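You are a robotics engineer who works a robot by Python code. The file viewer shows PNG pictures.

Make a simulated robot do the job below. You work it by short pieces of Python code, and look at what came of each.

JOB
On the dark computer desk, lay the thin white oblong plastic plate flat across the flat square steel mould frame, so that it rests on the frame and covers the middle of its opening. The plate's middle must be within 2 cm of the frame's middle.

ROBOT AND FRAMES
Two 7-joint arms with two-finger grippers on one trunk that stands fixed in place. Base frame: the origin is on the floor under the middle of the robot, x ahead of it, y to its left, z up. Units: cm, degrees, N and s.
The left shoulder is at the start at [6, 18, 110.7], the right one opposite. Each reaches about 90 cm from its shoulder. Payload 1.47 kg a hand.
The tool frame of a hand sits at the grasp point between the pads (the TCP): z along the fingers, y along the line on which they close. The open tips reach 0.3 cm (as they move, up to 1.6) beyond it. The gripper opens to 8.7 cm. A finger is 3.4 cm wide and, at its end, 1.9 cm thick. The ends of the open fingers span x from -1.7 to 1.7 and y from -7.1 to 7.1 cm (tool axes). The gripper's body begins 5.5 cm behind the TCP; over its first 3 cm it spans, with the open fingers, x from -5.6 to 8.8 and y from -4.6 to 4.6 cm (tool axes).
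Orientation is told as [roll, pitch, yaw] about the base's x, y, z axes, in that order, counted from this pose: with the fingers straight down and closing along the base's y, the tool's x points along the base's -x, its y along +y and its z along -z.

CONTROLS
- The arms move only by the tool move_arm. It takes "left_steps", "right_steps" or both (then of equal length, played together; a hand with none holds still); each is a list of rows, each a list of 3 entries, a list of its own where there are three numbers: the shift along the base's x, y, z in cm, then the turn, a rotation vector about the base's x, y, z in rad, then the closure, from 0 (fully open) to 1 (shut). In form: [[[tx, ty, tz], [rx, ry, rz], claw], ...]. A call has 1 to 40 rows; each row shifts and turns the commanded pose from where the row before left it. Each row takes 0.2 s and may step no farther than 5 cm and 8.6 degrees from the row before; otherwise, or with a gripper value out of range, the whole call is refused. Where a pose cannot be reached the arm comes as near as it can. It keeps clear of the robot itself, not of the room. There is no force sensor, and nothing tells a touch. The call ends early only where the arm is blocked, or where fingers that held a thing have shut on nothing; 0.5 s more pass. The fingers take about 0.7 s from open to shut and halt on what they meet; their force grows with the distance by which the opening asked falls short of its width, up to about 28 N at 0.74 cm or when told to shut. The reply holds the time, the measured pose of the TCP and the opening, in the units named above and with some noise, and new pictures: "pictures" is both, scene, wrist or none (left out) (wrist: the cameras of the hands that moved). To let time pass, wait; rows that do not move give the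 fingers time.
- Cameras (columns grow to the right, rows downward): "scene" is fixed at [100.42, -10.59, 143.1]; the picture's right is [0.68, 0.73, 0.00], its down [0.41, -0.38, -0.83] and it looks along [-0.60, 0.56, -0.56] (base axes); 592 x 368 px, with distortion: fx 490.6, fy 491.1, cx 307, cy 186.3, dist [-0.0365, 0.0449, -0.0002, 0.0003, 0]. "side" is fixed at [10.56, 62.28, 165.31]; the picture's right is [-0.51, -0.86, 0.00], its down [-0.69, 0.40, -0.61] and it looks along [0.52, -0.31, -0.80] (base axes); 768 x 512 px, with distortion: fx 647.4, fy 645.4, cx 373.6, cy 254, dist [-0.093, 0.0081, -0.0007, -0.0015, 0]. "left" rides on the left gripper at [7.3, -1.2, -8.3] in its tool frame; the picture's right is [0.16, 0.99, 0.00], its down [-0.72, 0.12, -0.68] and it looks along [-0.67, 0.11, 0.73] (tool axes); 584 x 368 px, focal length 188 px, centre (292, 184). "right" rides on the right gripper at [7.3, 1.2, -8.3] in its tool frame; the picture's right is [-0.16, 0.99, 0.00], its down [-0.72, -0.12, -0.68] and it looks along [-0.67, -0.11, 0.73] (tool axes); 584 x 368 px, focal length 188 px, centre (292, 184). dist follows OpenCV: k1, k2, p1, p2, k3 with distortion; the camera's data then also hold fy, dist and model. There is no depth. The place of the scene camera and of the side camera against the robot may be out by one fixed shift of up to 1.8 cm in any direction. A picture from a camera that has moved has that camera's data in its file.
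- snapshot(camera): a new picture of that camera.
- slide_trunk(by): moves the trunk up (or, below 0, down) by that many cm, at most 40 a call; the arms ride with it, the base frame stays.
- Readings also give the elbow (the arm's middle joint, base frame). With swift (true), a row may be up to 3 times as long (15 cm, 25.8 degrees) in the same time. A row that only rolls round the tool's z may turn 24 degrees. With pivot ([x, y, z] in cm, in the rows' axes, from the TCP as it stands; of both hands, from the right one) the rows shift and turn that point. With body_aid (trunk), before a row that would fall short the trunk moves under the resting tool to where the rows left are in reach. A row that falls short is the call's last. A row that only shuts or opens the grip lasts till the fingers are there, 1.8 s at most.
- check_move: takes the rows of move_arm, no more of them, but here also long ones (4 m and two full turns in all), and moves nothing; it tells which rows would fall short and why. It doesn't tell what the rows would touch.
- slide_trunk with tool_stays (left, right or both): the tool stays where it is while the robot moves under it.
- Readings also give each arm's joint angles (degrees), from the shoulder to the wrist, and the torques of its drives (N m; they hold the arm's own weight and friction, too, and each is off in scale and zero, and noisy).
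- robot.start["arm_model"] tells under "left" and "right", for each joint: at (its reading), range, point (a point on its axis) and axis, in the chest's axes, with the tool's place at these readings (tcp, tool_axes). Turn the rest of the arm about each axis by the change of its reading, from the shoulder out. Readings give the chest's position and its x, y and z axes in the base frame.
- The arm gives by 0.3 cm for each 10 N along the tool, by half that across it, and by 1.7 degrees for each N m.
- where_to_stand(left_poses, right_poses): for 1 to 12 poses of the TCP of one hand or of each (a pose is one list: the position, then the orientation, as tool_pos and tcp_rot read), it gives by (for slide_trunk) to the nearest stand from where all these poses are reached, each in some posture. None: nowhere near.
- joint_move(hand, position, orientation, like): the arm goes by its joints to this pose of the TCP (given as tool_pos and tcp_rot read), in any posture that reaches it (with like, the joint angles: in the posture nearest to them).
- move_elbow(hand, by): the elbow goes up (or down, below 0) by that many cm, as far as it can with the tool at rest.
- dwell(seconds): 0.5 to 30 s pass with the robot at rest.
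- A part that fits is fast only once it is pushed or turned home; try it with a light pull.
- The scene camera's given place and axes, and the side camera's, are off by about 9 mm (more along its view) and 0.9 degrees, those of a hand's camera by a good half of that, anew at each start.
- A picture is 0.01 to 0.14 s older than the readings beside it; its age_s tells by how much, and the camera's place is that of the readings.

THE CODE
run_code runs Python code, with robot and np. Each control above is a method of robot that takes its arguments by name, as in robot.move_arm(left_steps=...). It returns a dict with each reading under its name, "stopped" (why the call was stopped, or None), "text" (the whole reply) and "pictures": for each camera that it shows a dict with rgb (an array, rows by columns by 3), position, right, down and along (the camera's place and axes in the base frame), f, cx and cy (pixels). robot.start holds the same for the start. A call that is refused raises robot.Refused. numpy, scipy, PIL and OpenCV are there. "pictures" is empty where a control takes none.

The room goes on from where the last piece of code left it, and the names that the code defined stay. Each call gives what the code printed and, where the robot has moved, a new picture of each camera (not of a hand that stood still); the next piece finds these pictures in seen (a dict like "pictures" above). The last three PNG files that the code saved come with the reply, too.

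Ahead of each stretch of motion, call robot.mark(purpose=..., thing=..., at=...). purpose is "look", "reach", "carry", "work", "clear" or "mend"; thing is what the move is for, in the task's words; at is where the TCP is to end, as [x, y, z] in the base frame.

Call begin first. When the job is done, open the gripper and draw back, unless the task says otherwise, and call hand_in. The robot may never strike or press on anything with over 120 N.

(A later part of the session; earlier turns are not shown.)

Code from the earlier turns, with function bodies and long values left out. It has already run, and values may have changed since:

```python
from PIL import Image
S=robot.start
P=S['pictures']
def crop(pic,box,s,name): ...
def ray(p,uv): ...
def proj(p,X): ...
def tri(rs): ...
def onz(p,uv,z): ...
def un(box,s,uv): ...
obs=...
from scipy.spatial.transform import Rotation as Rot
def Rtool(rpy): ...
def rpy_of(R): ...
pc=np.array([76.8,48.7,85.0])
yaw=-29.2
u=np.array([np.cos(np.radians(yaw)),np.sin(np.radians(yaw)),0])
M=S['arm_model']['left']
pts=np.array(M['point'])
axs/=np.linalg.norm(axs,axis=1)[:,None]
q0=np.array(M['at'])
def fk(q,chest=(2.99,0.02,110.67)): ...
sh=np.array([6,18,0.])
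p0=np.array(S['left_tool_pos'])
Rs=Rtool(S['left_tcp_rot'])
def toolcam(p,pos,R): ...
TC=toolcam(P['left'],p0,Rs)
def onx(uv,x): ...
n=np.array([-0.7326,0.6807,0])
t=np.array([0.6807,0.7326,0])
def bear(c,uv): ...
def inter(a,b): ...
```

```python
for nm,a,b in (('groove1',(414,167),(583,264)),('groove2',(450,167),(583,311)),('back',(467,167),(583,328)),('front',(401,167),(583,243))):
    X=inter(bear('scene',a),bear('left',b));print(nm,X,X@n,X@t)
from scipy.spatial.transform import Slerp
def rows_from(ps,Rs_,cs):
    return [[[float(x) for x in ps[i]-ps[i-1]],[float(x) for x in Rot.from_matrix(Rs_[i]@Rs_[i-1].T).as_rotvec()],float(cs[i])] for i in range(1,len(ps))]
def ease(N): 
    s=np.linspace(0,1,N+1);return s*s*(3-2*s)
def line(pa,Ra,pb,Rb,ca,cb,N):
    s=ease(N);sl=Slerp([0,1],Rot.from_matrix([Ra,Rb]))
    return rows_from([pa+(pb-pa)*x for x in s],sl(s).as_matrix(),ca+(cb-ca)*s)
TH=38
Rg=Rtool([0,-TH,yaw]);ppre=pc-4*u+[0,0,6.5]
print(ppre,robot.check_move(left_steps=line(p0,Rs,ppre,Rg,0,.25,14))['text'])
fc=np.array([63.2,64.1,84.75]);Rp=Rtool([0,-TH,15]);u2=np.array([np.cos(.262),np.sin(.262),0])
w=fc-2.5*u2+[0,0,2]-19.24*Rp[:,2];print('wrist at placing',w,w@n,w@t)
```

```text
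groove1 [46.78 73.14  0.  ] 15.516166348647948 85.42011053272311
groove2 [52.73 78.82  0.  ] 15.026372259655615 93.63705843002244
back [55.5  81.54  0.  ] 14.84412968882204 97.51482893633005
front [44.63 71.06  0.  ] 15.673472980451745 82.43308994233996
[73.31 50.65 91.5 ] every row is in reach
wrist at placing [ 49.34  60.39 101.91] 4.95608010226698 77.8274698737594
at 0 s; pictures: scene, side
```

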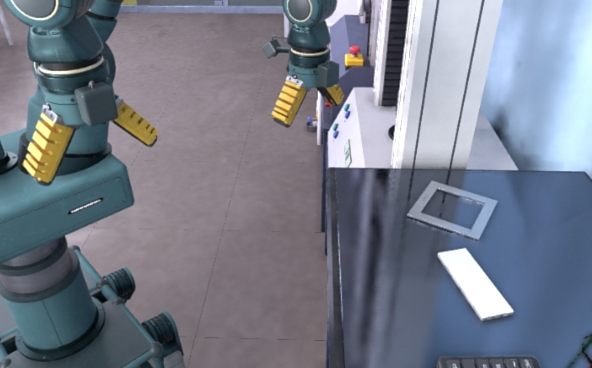

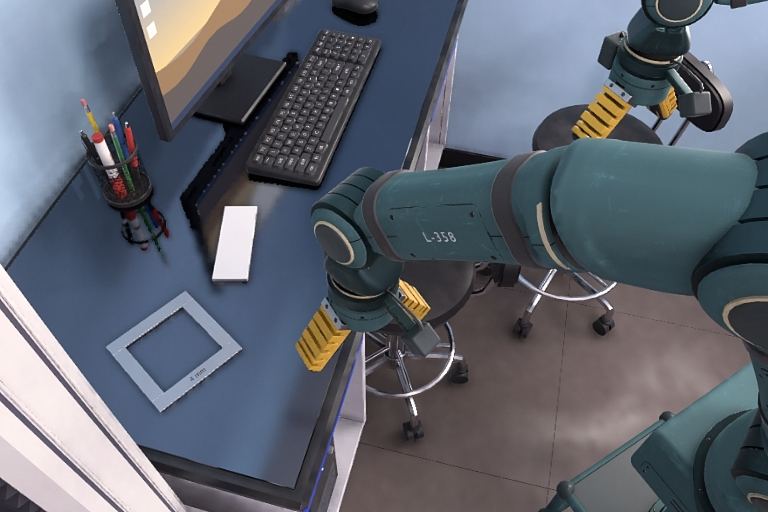

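```python
ppre=pc-5.5*u+[0,0,5.5]
robot.mark(purpose="reach",thing="white plastic plate",at=[float(x) for x in ppre])
r=robot.slide_trunk(by=-7);print(r['text'])
pa=np.array(r['left_tool_pos'])
r1=robot.move_arm(left_steps=line(pa,Rs,ppre,Rg,0,.25,14),pictures='both');print(r1['text'])
cmdp=ppre.copy();cmdR=Rg.copy()
```

```text
clock: 1.4
left_tool_pos: [41.16, 44.7, 97.92]
left_tcp_rot: [0.1, -0.1, 0.0]
left_gripper_width: 8.7
left_joint angles: [24.7, 9.8, -6.1, 110.4, -20.9, 51.2, -18.7]
left_joint torques: [-2.83, -12.74, 2.06, -6.61, -0.07, -0.1, 0.14]
left_elbow: [14.77, 34.44, 135.18]
right_tool_pos: [46.1, 5.06, 106.71]
right_tcp_rot: [0.2, -0.1, 0.0]
right_gripper_width: 8.71
right_joint angles: [-32.7, 28.5, 4.5, 98.6, -19.7, 66.6, 46.8]
right_joint torques: [-4.18, -15.52, 2.82, -5.85, 0.03, 0.06, 0.16]
right_elbow: [23.28, -17.66, 135.93]
trunk travel left (down, up): [-3.7, 19.3]
chest position: [3.01, -0.01, 103.92]
chest axes: [[1.0, 0.0, 0.0001], [0.0, 1.0, 0.0], [-0.0001, 0.0, 1.0]]
clock: 4.6
left_tool_pos: [72.3, 51.38, 90.26]
left_tcp_rot: [-0.2, -37.9, -29.0]
left_gripper_width: 6.69
left_joint angles: [39.0, 58.7, 18.0, 40.4, 2.9, 54.7, -69.3]
left_joint torques: [-6.52, -24.5, 3.37, -7.05, 0.5, -0.38, 0.17]
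left_elbow: [32.1, 41.83, 111.91]
right_tool_pos: [46.29, 4.93, 106.72]
right_tcp_rot: [0.2, -0.1, -0.1]
right_gripper_width: 8.71
right_joint angles: [-32.7, 28.6, 4.4, 98.7, -19.8, 66.5, 46.9]
right_joint torques: [-4.15, -15.53, 2.36, -6.21, 0.11, 0.11, 0.17]
right_elbow: [23.31, -17.74, 135.99]
left joints allow a turn about the tool's z of: [110.0, -260.0]
trunk travel left (down, up): [-3.7, 19.3]
chest position: [3.01, -0.02, 103.91]
chest axes: [[1.0, 0.0, 0.0001], [0.0, 1.0, 0.0001], [-0.0001, -0.0001, 1.0]]
at 5 s; pictures: scene, right, left, side
```

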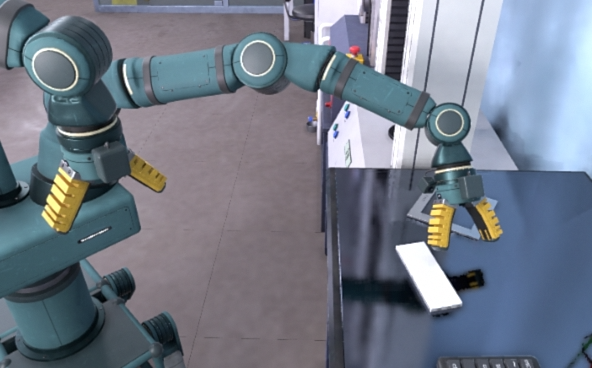

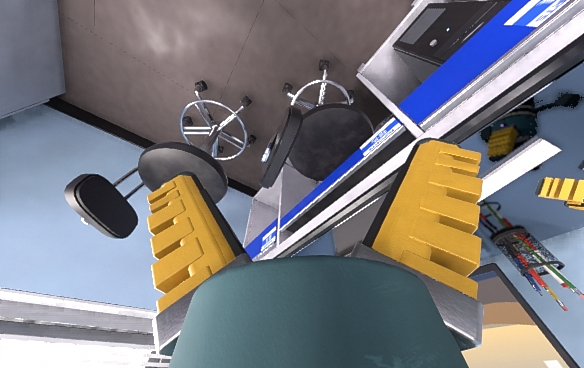

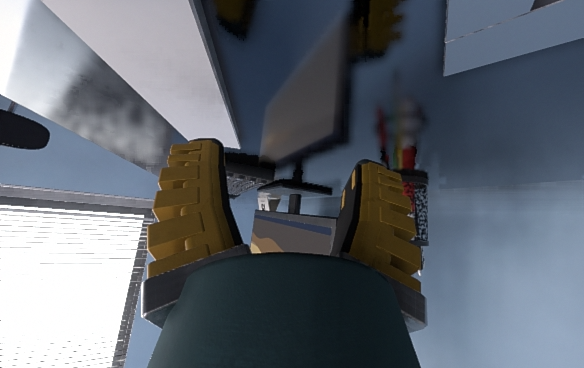

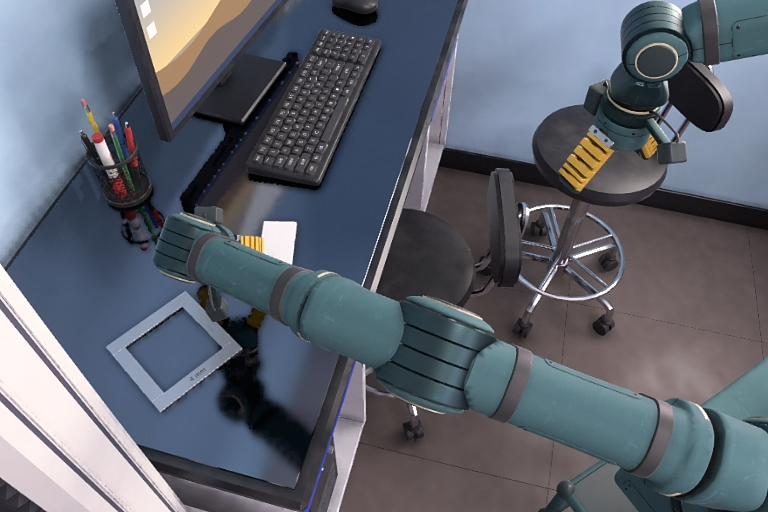

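```python
Q=dict(seen);Q1=r1['pictures']
sn=robot.snapshot(camera='scene');print(sn['text'])
def strip(pics,box,s,name):
    ims=[Image.fromarray(p['rgb']).crop(box) for p in pics]
    im=Image.fromarray(np.hstack([np.array(i) for i in ims]));im.resize((im.width*s,im.height*s),Image.BICUBIC).save(name)
strip([P['scene'],Q1['scene'],sn['pictures']['scene']],(380,165,530,335),3,'a.png')
crop(Q['scene'],(380,165,530,335),6,'b.png')
crop(Q['left'],(0,0,584,368),3,'c.png')
```

```text
taken
at 5 s; pictures: a.png, b.png, c.png
```

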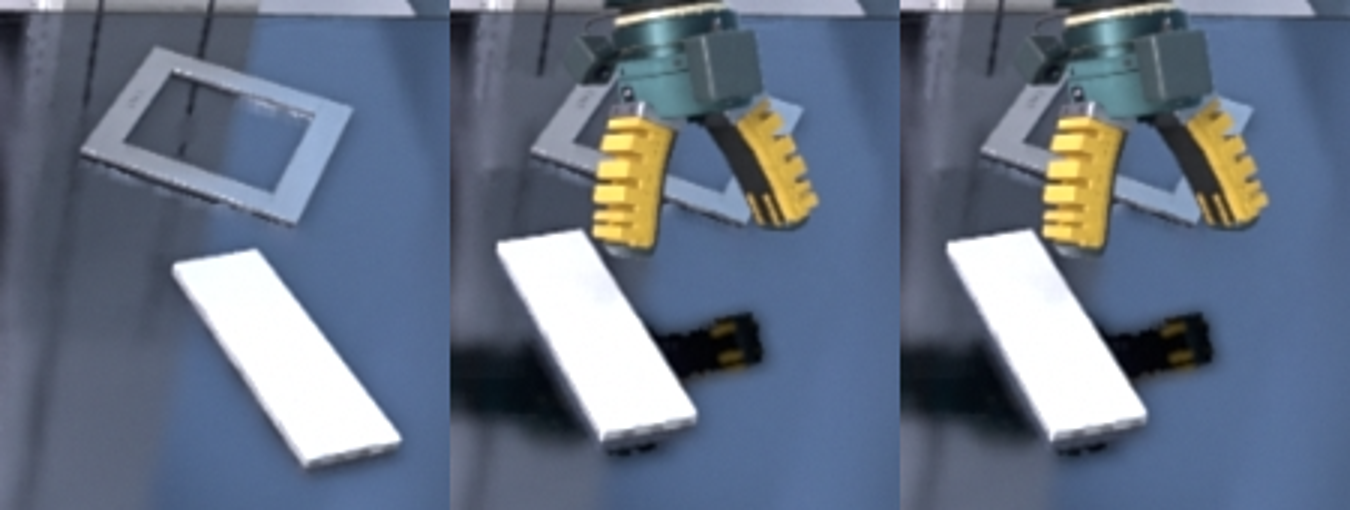

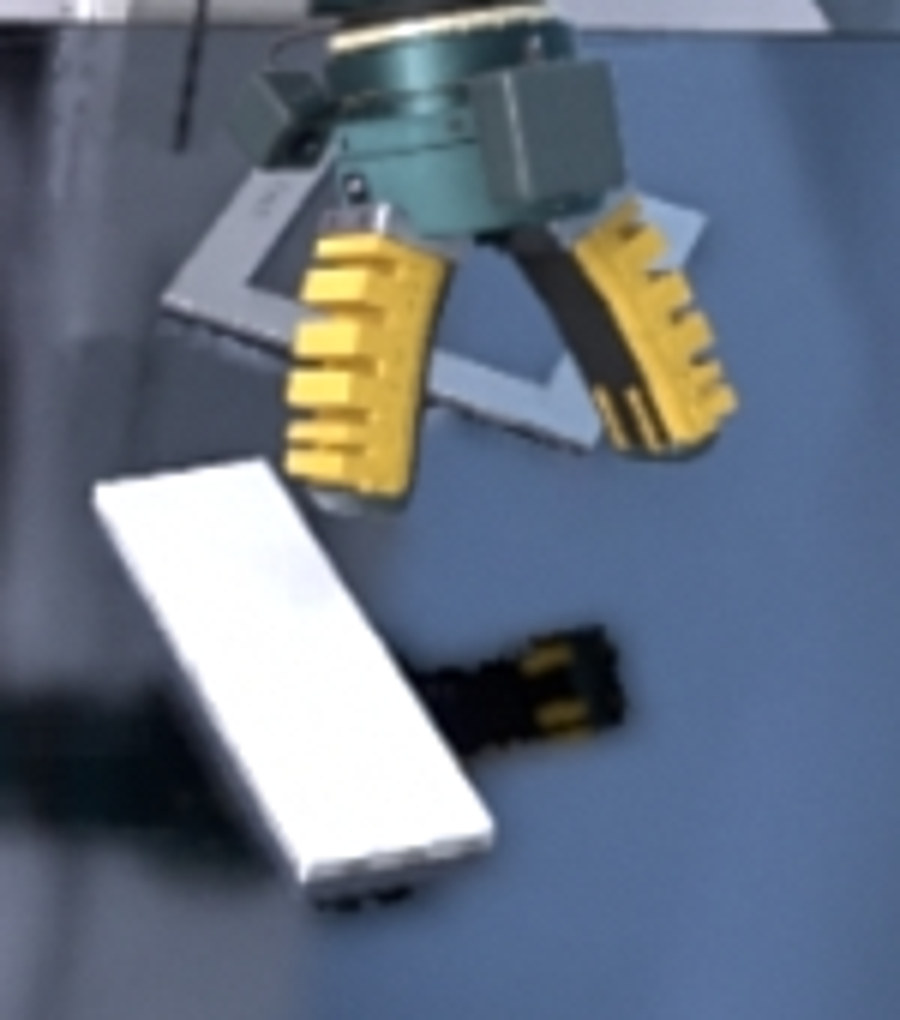

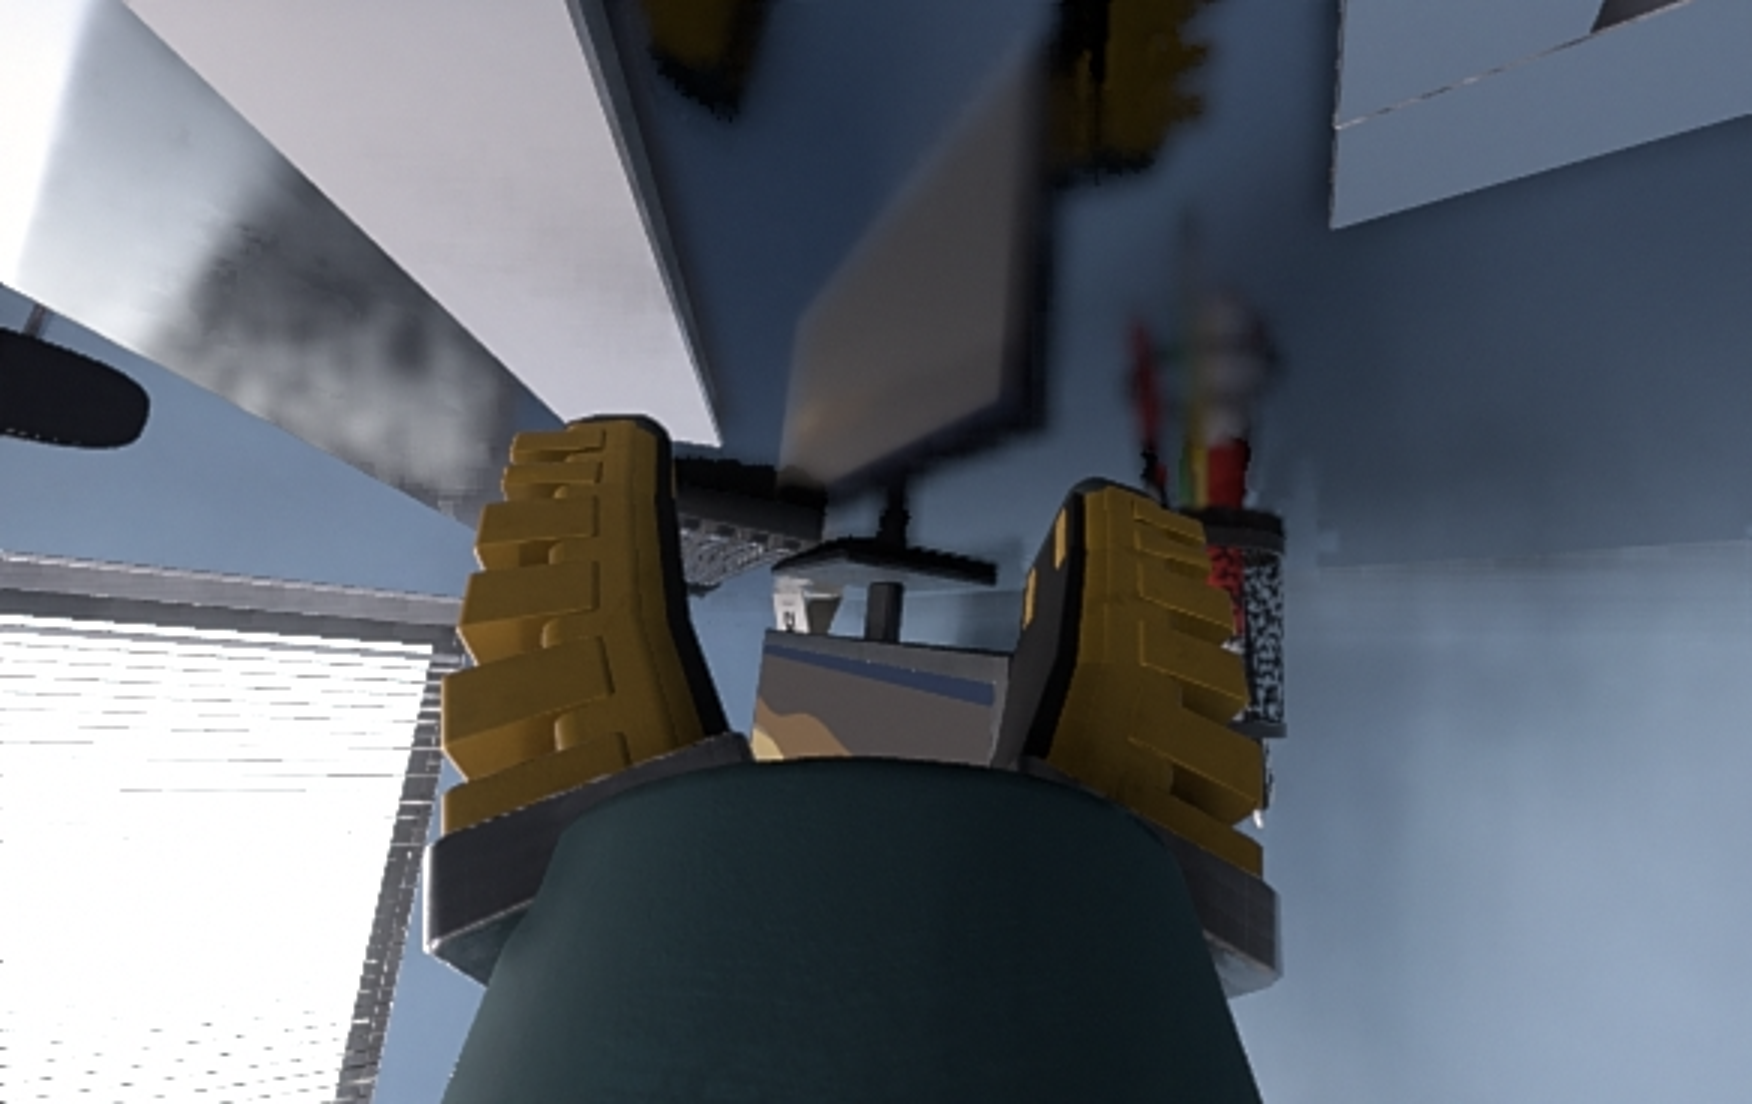

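```python
crop(Q['side'],(90,190,330,430),5,'a.png')
crop(Q['right'],(464,100,584,230),8,'b.png')
```

```text
at 5 s; pictures: a.png, b.png
```

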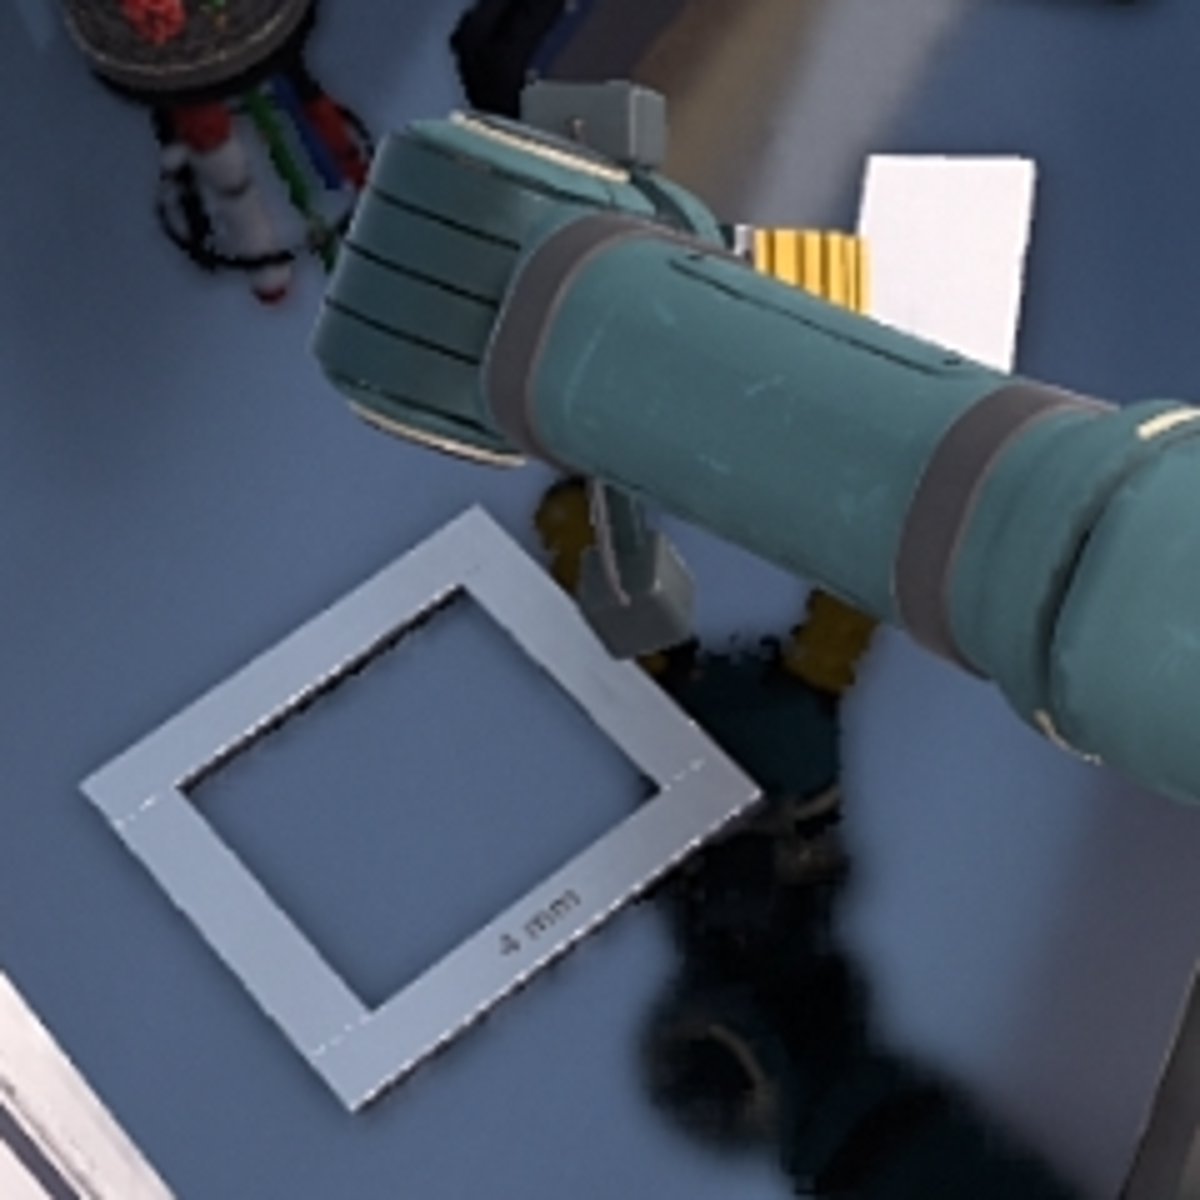

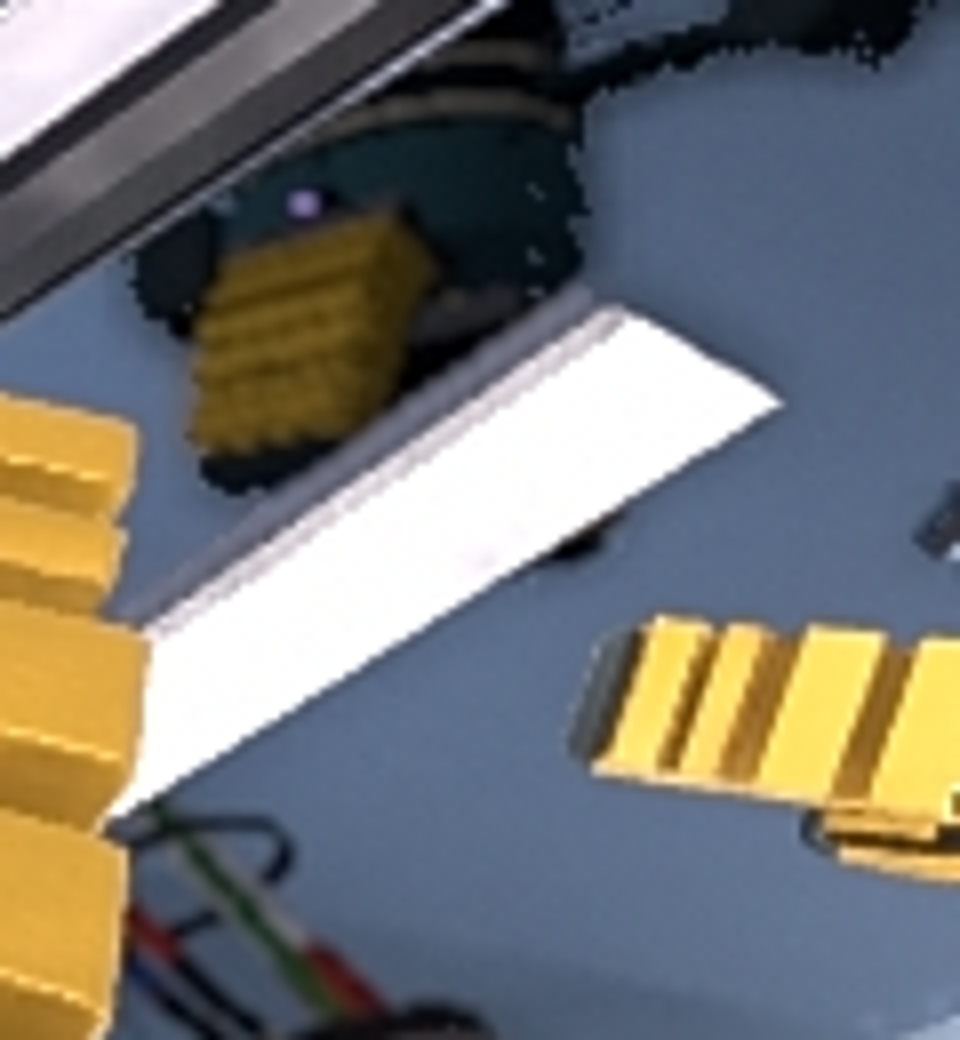

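```python
from scipy.optimize import least_squares
from scipy.ndimage import map_coordinates
views={'side0':('side',P['side'],0),'scene0':('scene',P['scene'],0),'left0':('left',P['left'],0),'right0':('right',P['right'],0),
       'side1':('side',Q['side'],1),'scene1':('scene',Q['scene'],1),'left1':('left',Q['left'],1),'right1':('right',Q['right'],1)}
U=lambda box,s,d:{k:un(box,s,v) for k,v in d.items()}
OB={'side0':obs['side'],'scene0':obs['scene'],'left0':obs['left'],
 'right0':U((464,70),8,{'p1':(380,606),'p2':(509,667),'A':(664,648),'a':(790,562),'B':(928,160)}),
 'side1':U((90,190),5,{'p3':(868,156),'p4':(1035,158)}),
 'scene1':U((380,165),6,{'p1':(95,485),'p2':(263,458),'p3':(493,828),'p4':(302,866),'B':(163,299)}),
 'left1':U((0,0),3,{'p3':(721,446),'A':(1334,229),'a':(1591,35)}),
 'right1':U((464,100),8,{'p1':(630,313),'p2':(785,404)})}
cams=['side','scene','left','right']
def corr(p,c,x):
    i=cams.index(c);d=x[6*i:6*i+6]
    B=np.stack([p['right'],p['down'],p['along']],1)
    pos=p['position']+B@d[:3]+(x[24:27] if i<2 else 0)
    B=B@Rot.from_rotvec(np.radians(d[3:])).as_matrix()
    return dict(p,position=pos,right=B[:,0],down=B[:,1],along=B[:,2])
def rect(c,yw,L,W,z):
    a=np.array([np.cos(np.radians(yw)),np.sin(np.radians(yw)),0]);b=np.array([-a[1],a[0],0]);c=np.array([c[0],c[1],z])
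    return [c-a*L/2-b*W/2,c-a*L/2+b*W/2,c+a*L/2+b*W/2,c+a*L/2-b*W/2]
def model(x,st):
    zd,fx,fy,fw,Fo,Fi,L,W,T=x[27:36];px,py,pw=x[36+3*st:39+3*st]
    m=dict(zip('BCDA',rect((fx,fy),fw,Fo,Fo,zd+.4)));m.update(zip('bcda',rect((fx,fy),fw,Fi,Fi,zd+.4)))
    m.update(zip(['p1','p2','p3','p4'],rect((px,py),pw,L,W,zd+T)));m.update(zip(['q1','q2','q3','q4'],rect((px,py),pw,L,W,zd)));return m
sig=np.r_[[.45,.45,.7,.55,.55,.55]*2,[.28,.28,.4,.33,.33,.33]*2,[.7]*3]
ED=[('left1','p2','p3',np.array([un((0,0),3,(566,0)),un((0,0),3,(721,446))])),('left1','p1','p4',np.array([un((0,0),3,(124,0)),un((0,0),3,(563,421))])),('left1','q2','q3',np.array([un((0,0),3,(603,0))]))]
def res(x,extra=None):
    out=[x[:27]/sig]
    for v,(c,p,st) in views.items():
        m=model(x,st);ks=list(OB.get(v,{}))
        if ks: out.append(((proj(corr(p,c,x),[m[k] for k in ks])-np.array([OB[v][k] for k in ks]))/.5).ravel())
    for v,a,b,uv in ED:
        c,p,st=views[v];m=model(x,st);pp=corr(p,c,x)
        nn=np.cross(m[a]-pp['position'],m[b]-pp['position']);nn/=np.linalg.norm(nn)
        out.append(np.array([ray(pp,w)[1]@nn*p['f']/.4 for w in uv]))
    if extra: out.append(extra(x))
    return np.concatenate(out)
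x0=np.r_[np.zeros(27),84.4,63.2,64.1,15,14,10,15,5.4,.6,76.8,48.7,-29,70,43,-31]
f=least_squares(res,x0,loss='soft_l1');X=f.x;sdv=np.sqrt(np.diag(np.linalg.inv(f.jac.T@f.jac)))
print(X[:24].reshape(4,6),X[24:27]);print(X[27:]);print(sdv[27:]);print(np.std(f.fun),np.abs(f.fun).max())
crop(Q['left'],(130,120,440,300),5,'a.png')
crop(Q['scene'],(415,185,510,255),14,'b.png')
```

```text
[[ 0.07 -0.01 -0.27  0.43  0.08 -0.53]
 [-0.15 -0.16  0.04 -0.14  0.46  0.05]
 [-0.04 -0.11 -0.56 -0.61  0.42 -0.61]
 [-0.    0.13 -0.02 -0.06 -0.35 -0.07]] [-1.36 -0.17  0.69]
[ 85.15  62.39  63.75  15.27  13.95   9.97  14.92   5.4    0.84  75.91
  48.44 -29.21  69.68  44.29 -30.61]
[0.25 0.27 0.3  0.24 0.09 0.07 0.1  0.05 0.06 0.26 0.27 0.31 0.25 0.26
 0.31]
0.6504117351854106 1.9361915523849207
at 5 s; pictures: a.png, b.png
```

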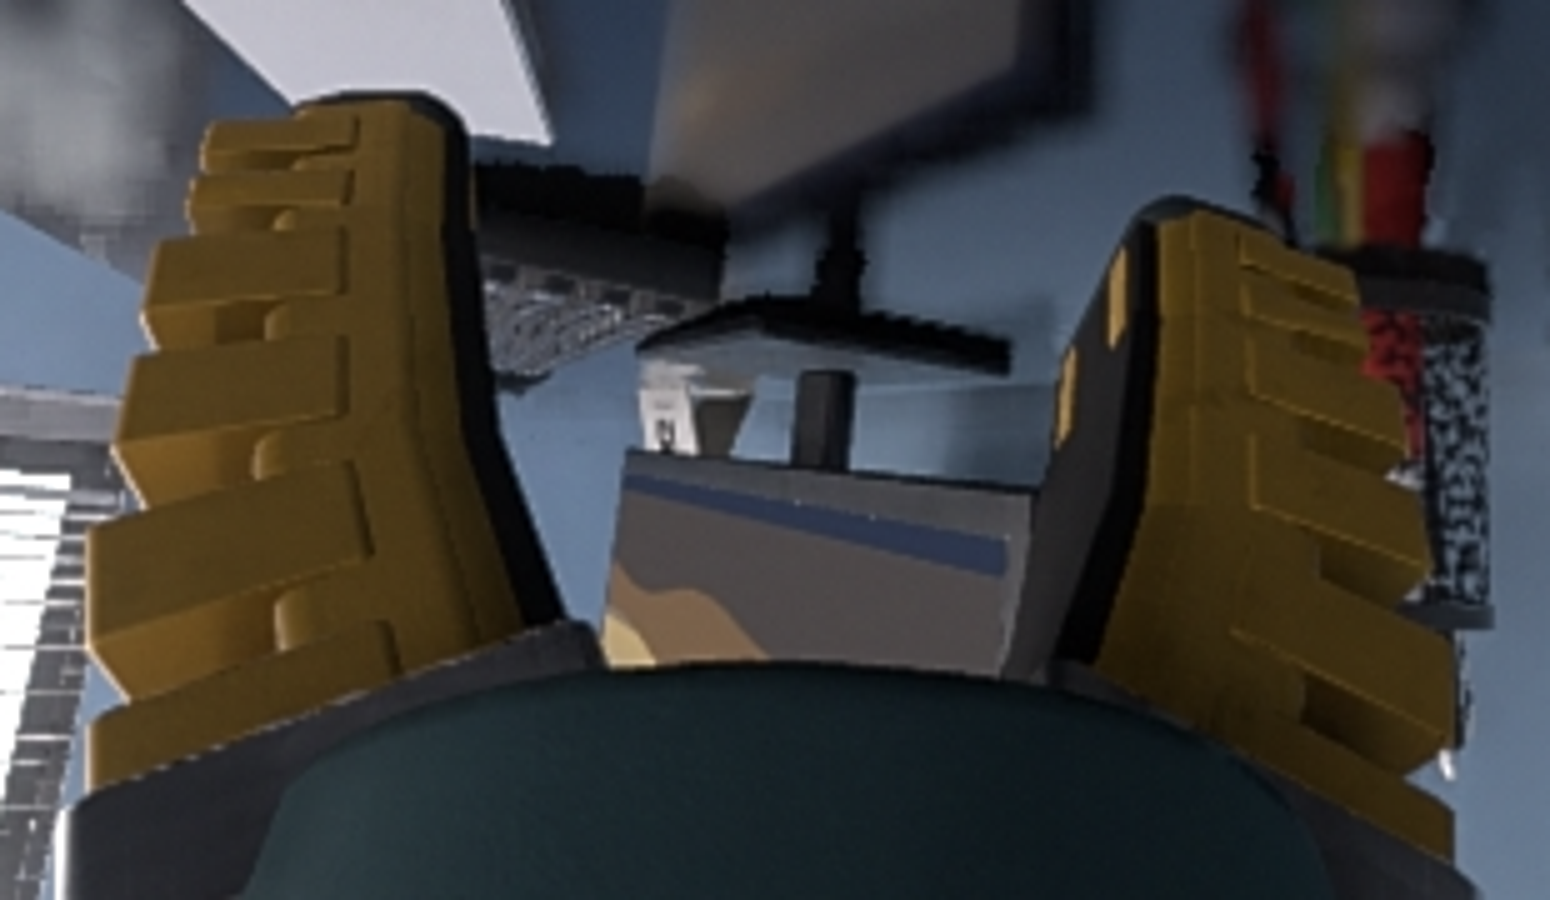

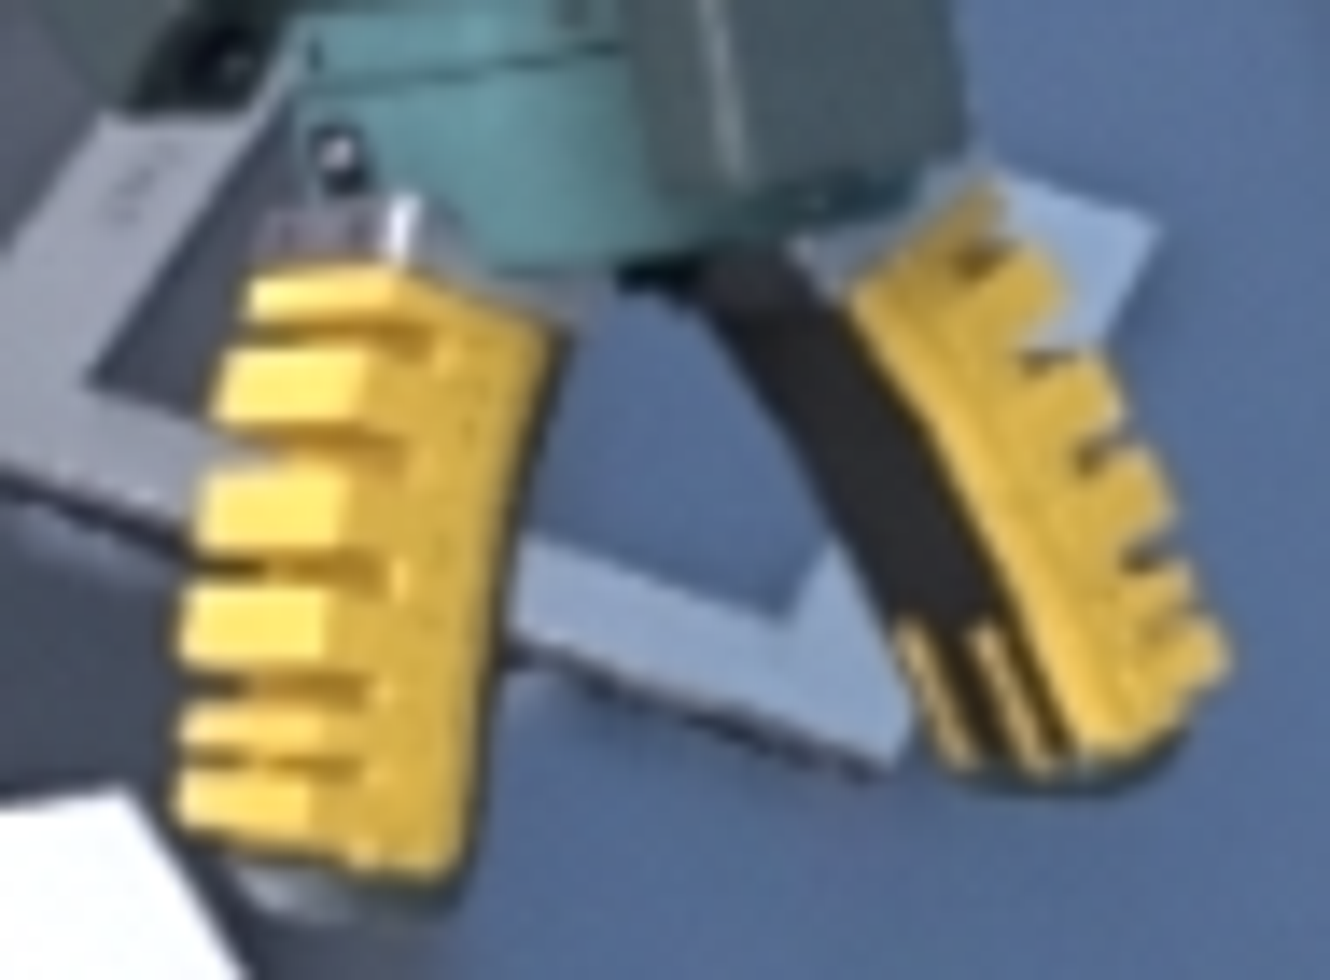

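```python
pose={0:(np.array(S['left_tool_pos']),Rtool(S['left_tcp_rot'])),1:(np.array(r1['left_tool_pos']),Rtool(r1['left_tcp_rot']))}
def campose(p):
    B=np.stack([p['right'],p['down'],p['along']],1);Bt=np.stack([TC['right'],TC['down'],TC['along']],1)
    R=B@Bt.T;return p['position']-R@TC['position'],R
print(campose(Q['left'])[0],rpy_of(campose(Q['left'])[1]),campose(Q1['left'])[0],pose[1][0],cmdp)
pose[1]=campose(Q['left'])
FO=[] # view, rib, sx, sy, uv
def add(v,box,s,sx,sy,d):
    for k,uv in d.items(): FO.append((v,k,sx,sy,un(box,s,uv)))
add('left1',(130,120),5,1,-1,{6:(208,123),5:(192,178),4:(160,241),3:(133,357),2:(87,527),1:(88,720)})
add('left1',(130,120),5,1,1,{6:(1354,268),5:(1362,312),4:(1395,385),3:(1420,492),2:(1455,636),1:(1454,812)})
add('scene1',(415,185),14,1,-1,{6:(175,822),4:(178,662),3:(195,548),2:(213,420),1:(246,315)})
add('scene1',(415,185),14,-1,-1,{6:(310,840),4:(325,662),3:(345,545),2:(360,420),1:(392,308)})
add('scene1',(415,185),14,-1,1,{6:(1232,672),5:(1195,600),4:(1178,520),3:(1125,415),2:(1068,295),1:(1008,205)})
add('right1',(464,100),8,1,-1,{6:(655,617),5:(728,625),4:(808,628),3:(925,640)})
add('right1',(464,100),8,-1,-1,{6:(607,760),5:(683,768),4:(755,778),3:(868,795)})
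add('left0',(110,120),4,1,-1,{6:(52,152),4:(60,252),3:(84,348),2:(92,468),1:(123,622)})
add('left0',(110,120),4,1,1,{6:(1305,300),4:(1303,385),3:(1288,462),2:(1283,562),1:(1264,695)})
add('side0',(280,250),7,-1,1,{6:(104,665),4:(154,590),3:(194,528),2:(231,466),1:(277,402)})
keys=sorted({(views[v][2],k) for v,k,*_ in FO})
def fing(x):
    hw=x[42];o=[[(hw-1.7)/.1]]
    cp={v:corr(p,c,x) for v,(c,p,st) in views.items()}
    for v,k,sx,sy,uv in FO:
        st=views[v][2];i=keys.index((st,k));y,z=x[43+2*i:45+2*i]
        o.append((proj(cp[v],pose[st][0]+pose[st][1]@[sx*hw,sy*y,z])[0]-uv)/.7)
    return np.concatenate(o)
ini=[]
for st,k in keys:
    uv=[f_[4] for f_ in FO if f_[0]=='left%d'%st and f_[1]==k and f_[3]==1][0];ini+=list(onx(uv,1.7)[1:])
f=least_squares(lambda x:res(x,fing),np.r_[X[:42],1.7,ini],loss='soft_l1');X=f.x;sdv=np.sqrt(np.diag(np.linalg.inv(f.jac.T@f.jac)))
print(X[:24].reshape(4,6),X[24:27]);print(X[27:43]);print(sdv[27:43]);print(np.std(f.fun),np.abs(f.fun).max());print(dict(zip(keys,X[43:].reshape(-1,2))))
TC2=toolcam(corr(Q['left'],'left',X),*pose[1]);print(TC2['position'])
def onx2(uv,x):
    o,v=ray(TC2,uv);return o+v*(x-o[0])/v[0]
for uv in ((400,90),(440,98),(468,135),(472,250),(495,430),(1175,195),(1140,222),(1135,330),(1125,480)): print(uv,onx2(un((130,120),5,uv),1.6))
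for uv in ((235,86),(1165,208)): print('open',onx2(un((110,120),4,uv),1.6))
```

```text
[72.31 51.48 90.39] [ -0.11 -37.89 -29.06] [72.31 51.48 90.39] [72.3  51.38 90.26] [72.   51.38 90.5 ]
[[-0.12  0.13 -0.13  0.55  0.07 -0.15]
 [-0.4  -0.25 -0.46 -0.29  0.76  0.17]
 [ 0.2   0.03 -0.17 -0.96  0.19 -0.11]
 [ 0.    0.46 -0.11 -0.06 -0.52  0.12]] [-1.28 -0.14  0.93]
[ 85.27  62.96  63.88  14.94  14.01  10.    14.97   5.4    0.81  76.45
  48.48 -29.48  70.17  44.37 -31.06   1.66]
[0.15 0.1  0.07 0.2  0.07 0.05 0.09 0.05 0.06 0.1  0.08 0.27 0.09 0.07
 0.21 0.04]
0.71401399788966 2.917948360548281
{(0, 1): array([ 4.2 , -6.55]), (0, 2): array([ 5.02, -5.45]), (0, 3): array([ 5.7 , -4.36]), (0, 4): array([ 6.52, -3.3 ]), (0, 6): array([ 7.44, -1.87]), (1, 1): array([ 4.2 , -6.23]), (1, 2): array([ 4.85, -5.  ]), (1, 3): array([ 5.28, -3.56]), (1, 4): array([ 5.7 , -2.24]), (1, 5): array([ 5.84, -1.27]), (1, 6): array([ 6.13, -0.36])}
[ 7.49 -1.06 -8.48]
(400, 90) [ 1.6  -4.62  0.64]
(440, 98) [ 1.6  -4.19  0.6 ]
(468, 135) [ 1.6  -3.73 -0.02]
(472, 250) [ 1.6  -3.24 -1.82]
(495, 430) [ 1.6  -2.55 -3.85]
(1175, 195) [1.6  4.32 0.7 ]
(1140, 222) [1.6  3.7  0.04]
(1135, 330) [ 1.6   3.16 -1.81]
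(1125, 480) [ 1.6   2.57 -3.71]
open [ 1.6  -6.36 -0.19]
open [ 1.6   6.3  -0.13]
at 5 s; pictures: none, as the robot has not moved
```

```python
cmdp=np.array([72.3,51.43,90.33])
TH=14;yaw=X[41];pc=np.r_[X[39:41],X[27]+X[35]]
Rg=Rtool([0,-TH,yaw]);tgt=np.r_[pc[:2],89.0]
rows=line(cmdp,cmdR,tgt,Rg,.25,.25,8)
ck=robot.check_move(left_steps=rows)['text'];print(ck)
if ck.startswith('every'):
    robot.mark(purpose="reach",thing="white plastic plate",at=[float(pc[0]),float(pc[1]),87.2])
    r2=robot.move_arm(left_steps=rows,pictures='wrist');print(r2['text']);cmdp=tgt.copy();cmdR=Rg.copy()
    crop(r2['pictures']['left'],(100,0,480,300),4,'a.png')
```

```text
every row is in reach
clock: 6.5
left_tool_pos: [70.05, 44.32, 88.9]
left_tcp_rot: [0.1, -14.2, -30.9]
left_gripper_width: 6.69
left_joint angles: [24.4, 54.5, 3.0, 50.0, -10.5, 59.8, -52.0]
left_joint torques: [-7.14, -22.97, 2.15, -8.34, 0.15, -0.15, 0.14]
left_elbow: [34.68, 36.35, 116.31]
right_tool_pos: [46.29, 4.94, 106.71]
right_tcp_rot: [0.2, -0.1, -0.1]
right_gripper_width: 8.71
right_joint angles: [-32.7, 28.6, 4.4, 98.7, -19.8, 66.5, 46.9]
right_joint torques: [-4.55, -16.47, 2.49, -6.39, 0.12, 0.16, 0.18]
right_elbow: [23.31, -17.74, 135.99]
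left joints allow a turn about the tool's z of: [130.0, -250.0]
trunk travel left (down, up): [-3.7, 19.3]
chest position: [3.02, -0.01, 103.91]
chest axes: [[1.0, 0.0, 0.0], [0.0, 1.0, 0.0], [0.0, 0.0, 1.0]]
at 7 s; pictures: scene, left, side, a.png
```

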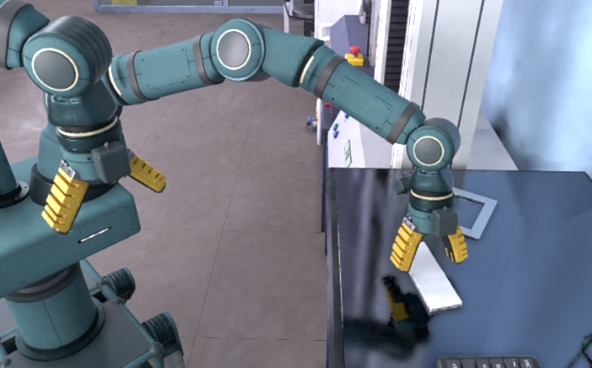

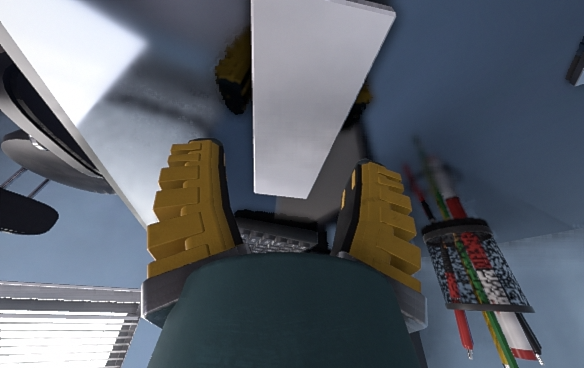

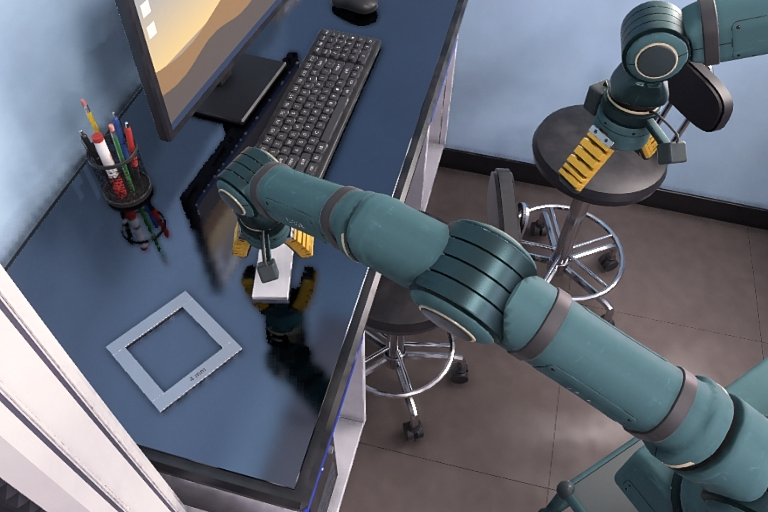

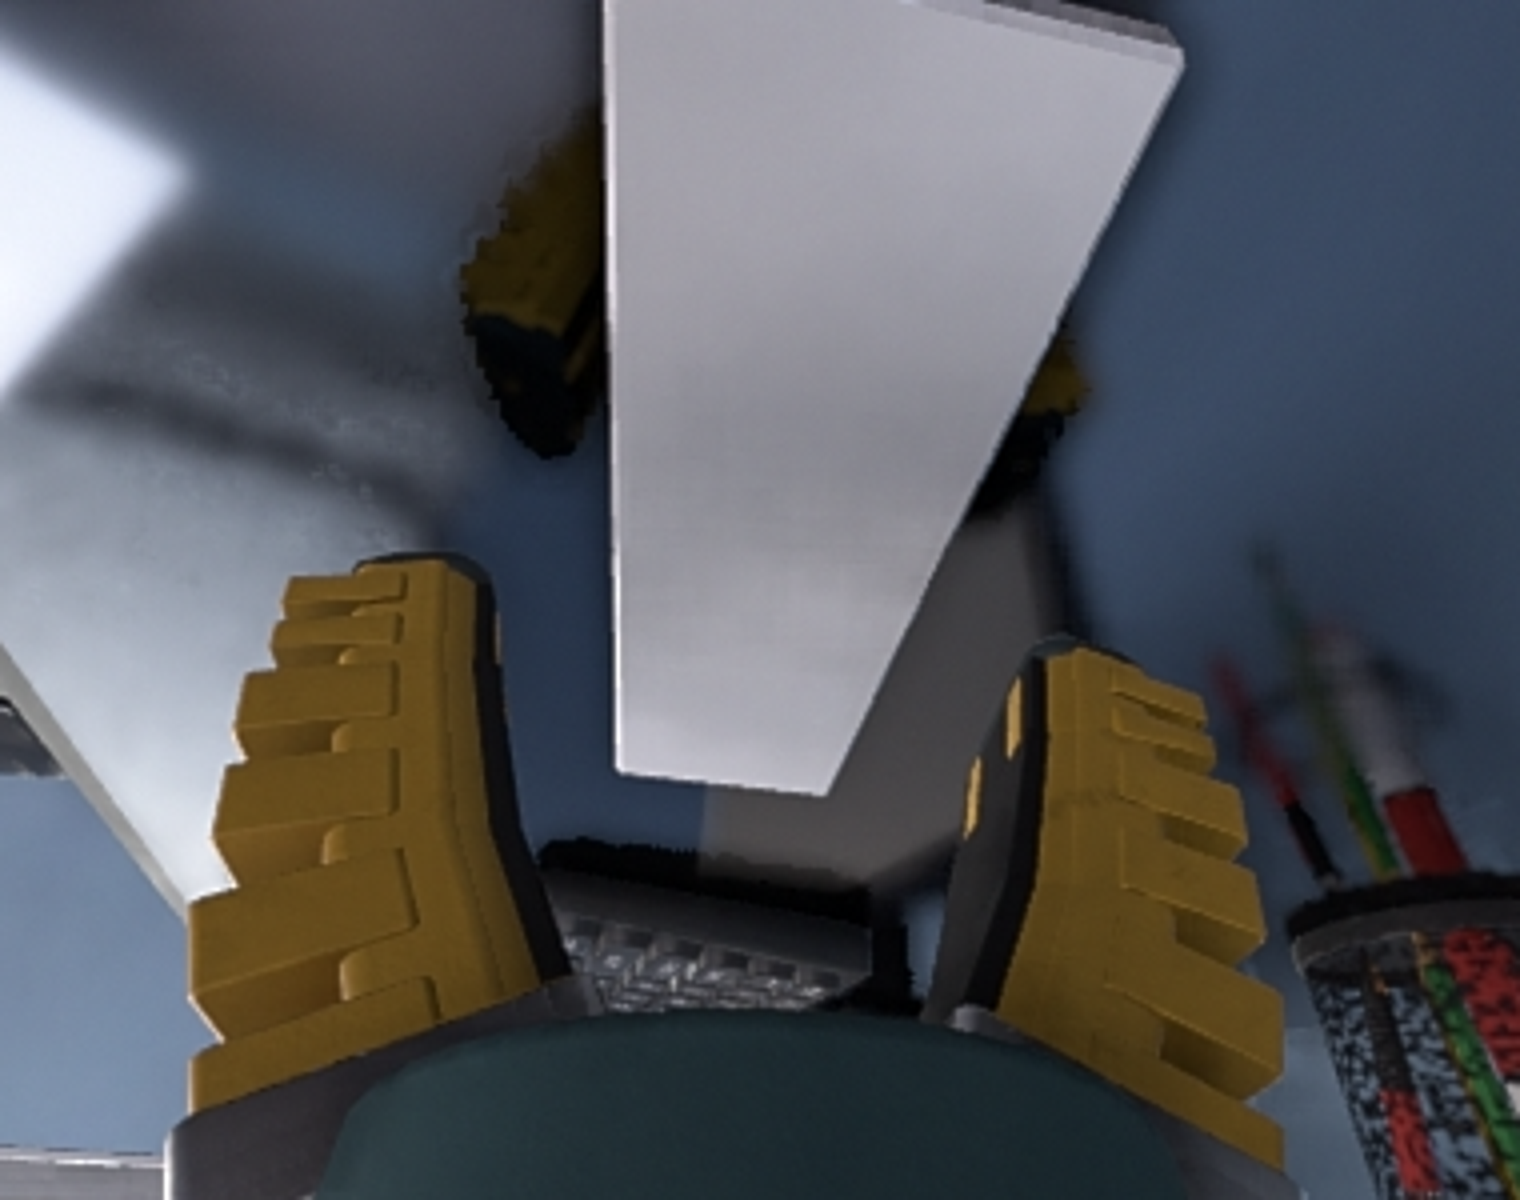

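```python
Q2=dict(seen)
views['left2']=('left',r2['pictures']['left'],1)
OB['left2']=U((100,0),4,{'p2':(1185,68),'p3':(827,796),'p4':(616,771),'q2':(1170,27)})
print(proj(corr(views['left2'][1],'left',X),[model(X,1)[k] for k in OB['left2']]),OB['left2'])
del OB['left2']['q2']
ED.append(('left2','p1','p4',np.array([un((100,0),4,(604,0))])));ED.append(('left2','p1','p2',np.array([un((100,0),4,(900,0))])))
f=least_squares(lambda x:res(x,fing),X,loss='soft_l1');X=f.x;sdv=np.sqrt(np.diag(np.linalg.inv(f.jac.T@f.jac)))
print(X[:24].reshape(4,6),X[24:27]);print(X[27:43]);print(sdv[27:43]);print(np.std(f.fun),np.abs(f.fun).max())
print(campose(r2['pictures']['left'])[0],campose(Q2['left'])[0])
crop(Q2['left'],(300,0,420,60),10,'a.png')
crop(Q2['scene'],(370,220,480,335),9,'b.png')
crop(Q2['side'],(225,220,325,320),9,'c.png')
```

```text
[[395.31   8.43]
 [305.26 197.24]
 [252.49 191.31]
 [389.99   1.15]] {'p2': (395.75, 16.5), 'p3': (306.25, 198.5), 'p4': (253.5, 192.25), 'q2': (392.0, 6.25)}
[[ 0.05  0.24  0.18  0.87 -0.06 -0.03]
 [-0.12 -0.34 -0.3  -0.22  0.7   0.1 ]
 [ 0.23 -0.18  0.04 -1.2   0.04 -0.09]
 [ 0.06  0.45  0.14 -0.08 -0.56  0.12]] [-1.3  -0.05  0.26]
[ 85.14  63.11  63.74  14.9   13.92   9.95  14.83   5.31   0.85  76.55
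  48.42 -29.47  70.37  44.35 -31.33   1.68]
[0.09 0.08 0.05 0.2  0.06 0.05 0.07 0.03 0.05 0.07 0.06 0.29 0.04 0.04
 0.16 0.04]
0.7944122982359718 3.648436125177791
[70.21 44.36 88.95] [70.21 44.36 88.95]
at 7 s; pictures: a.png, b.png, c.png
```

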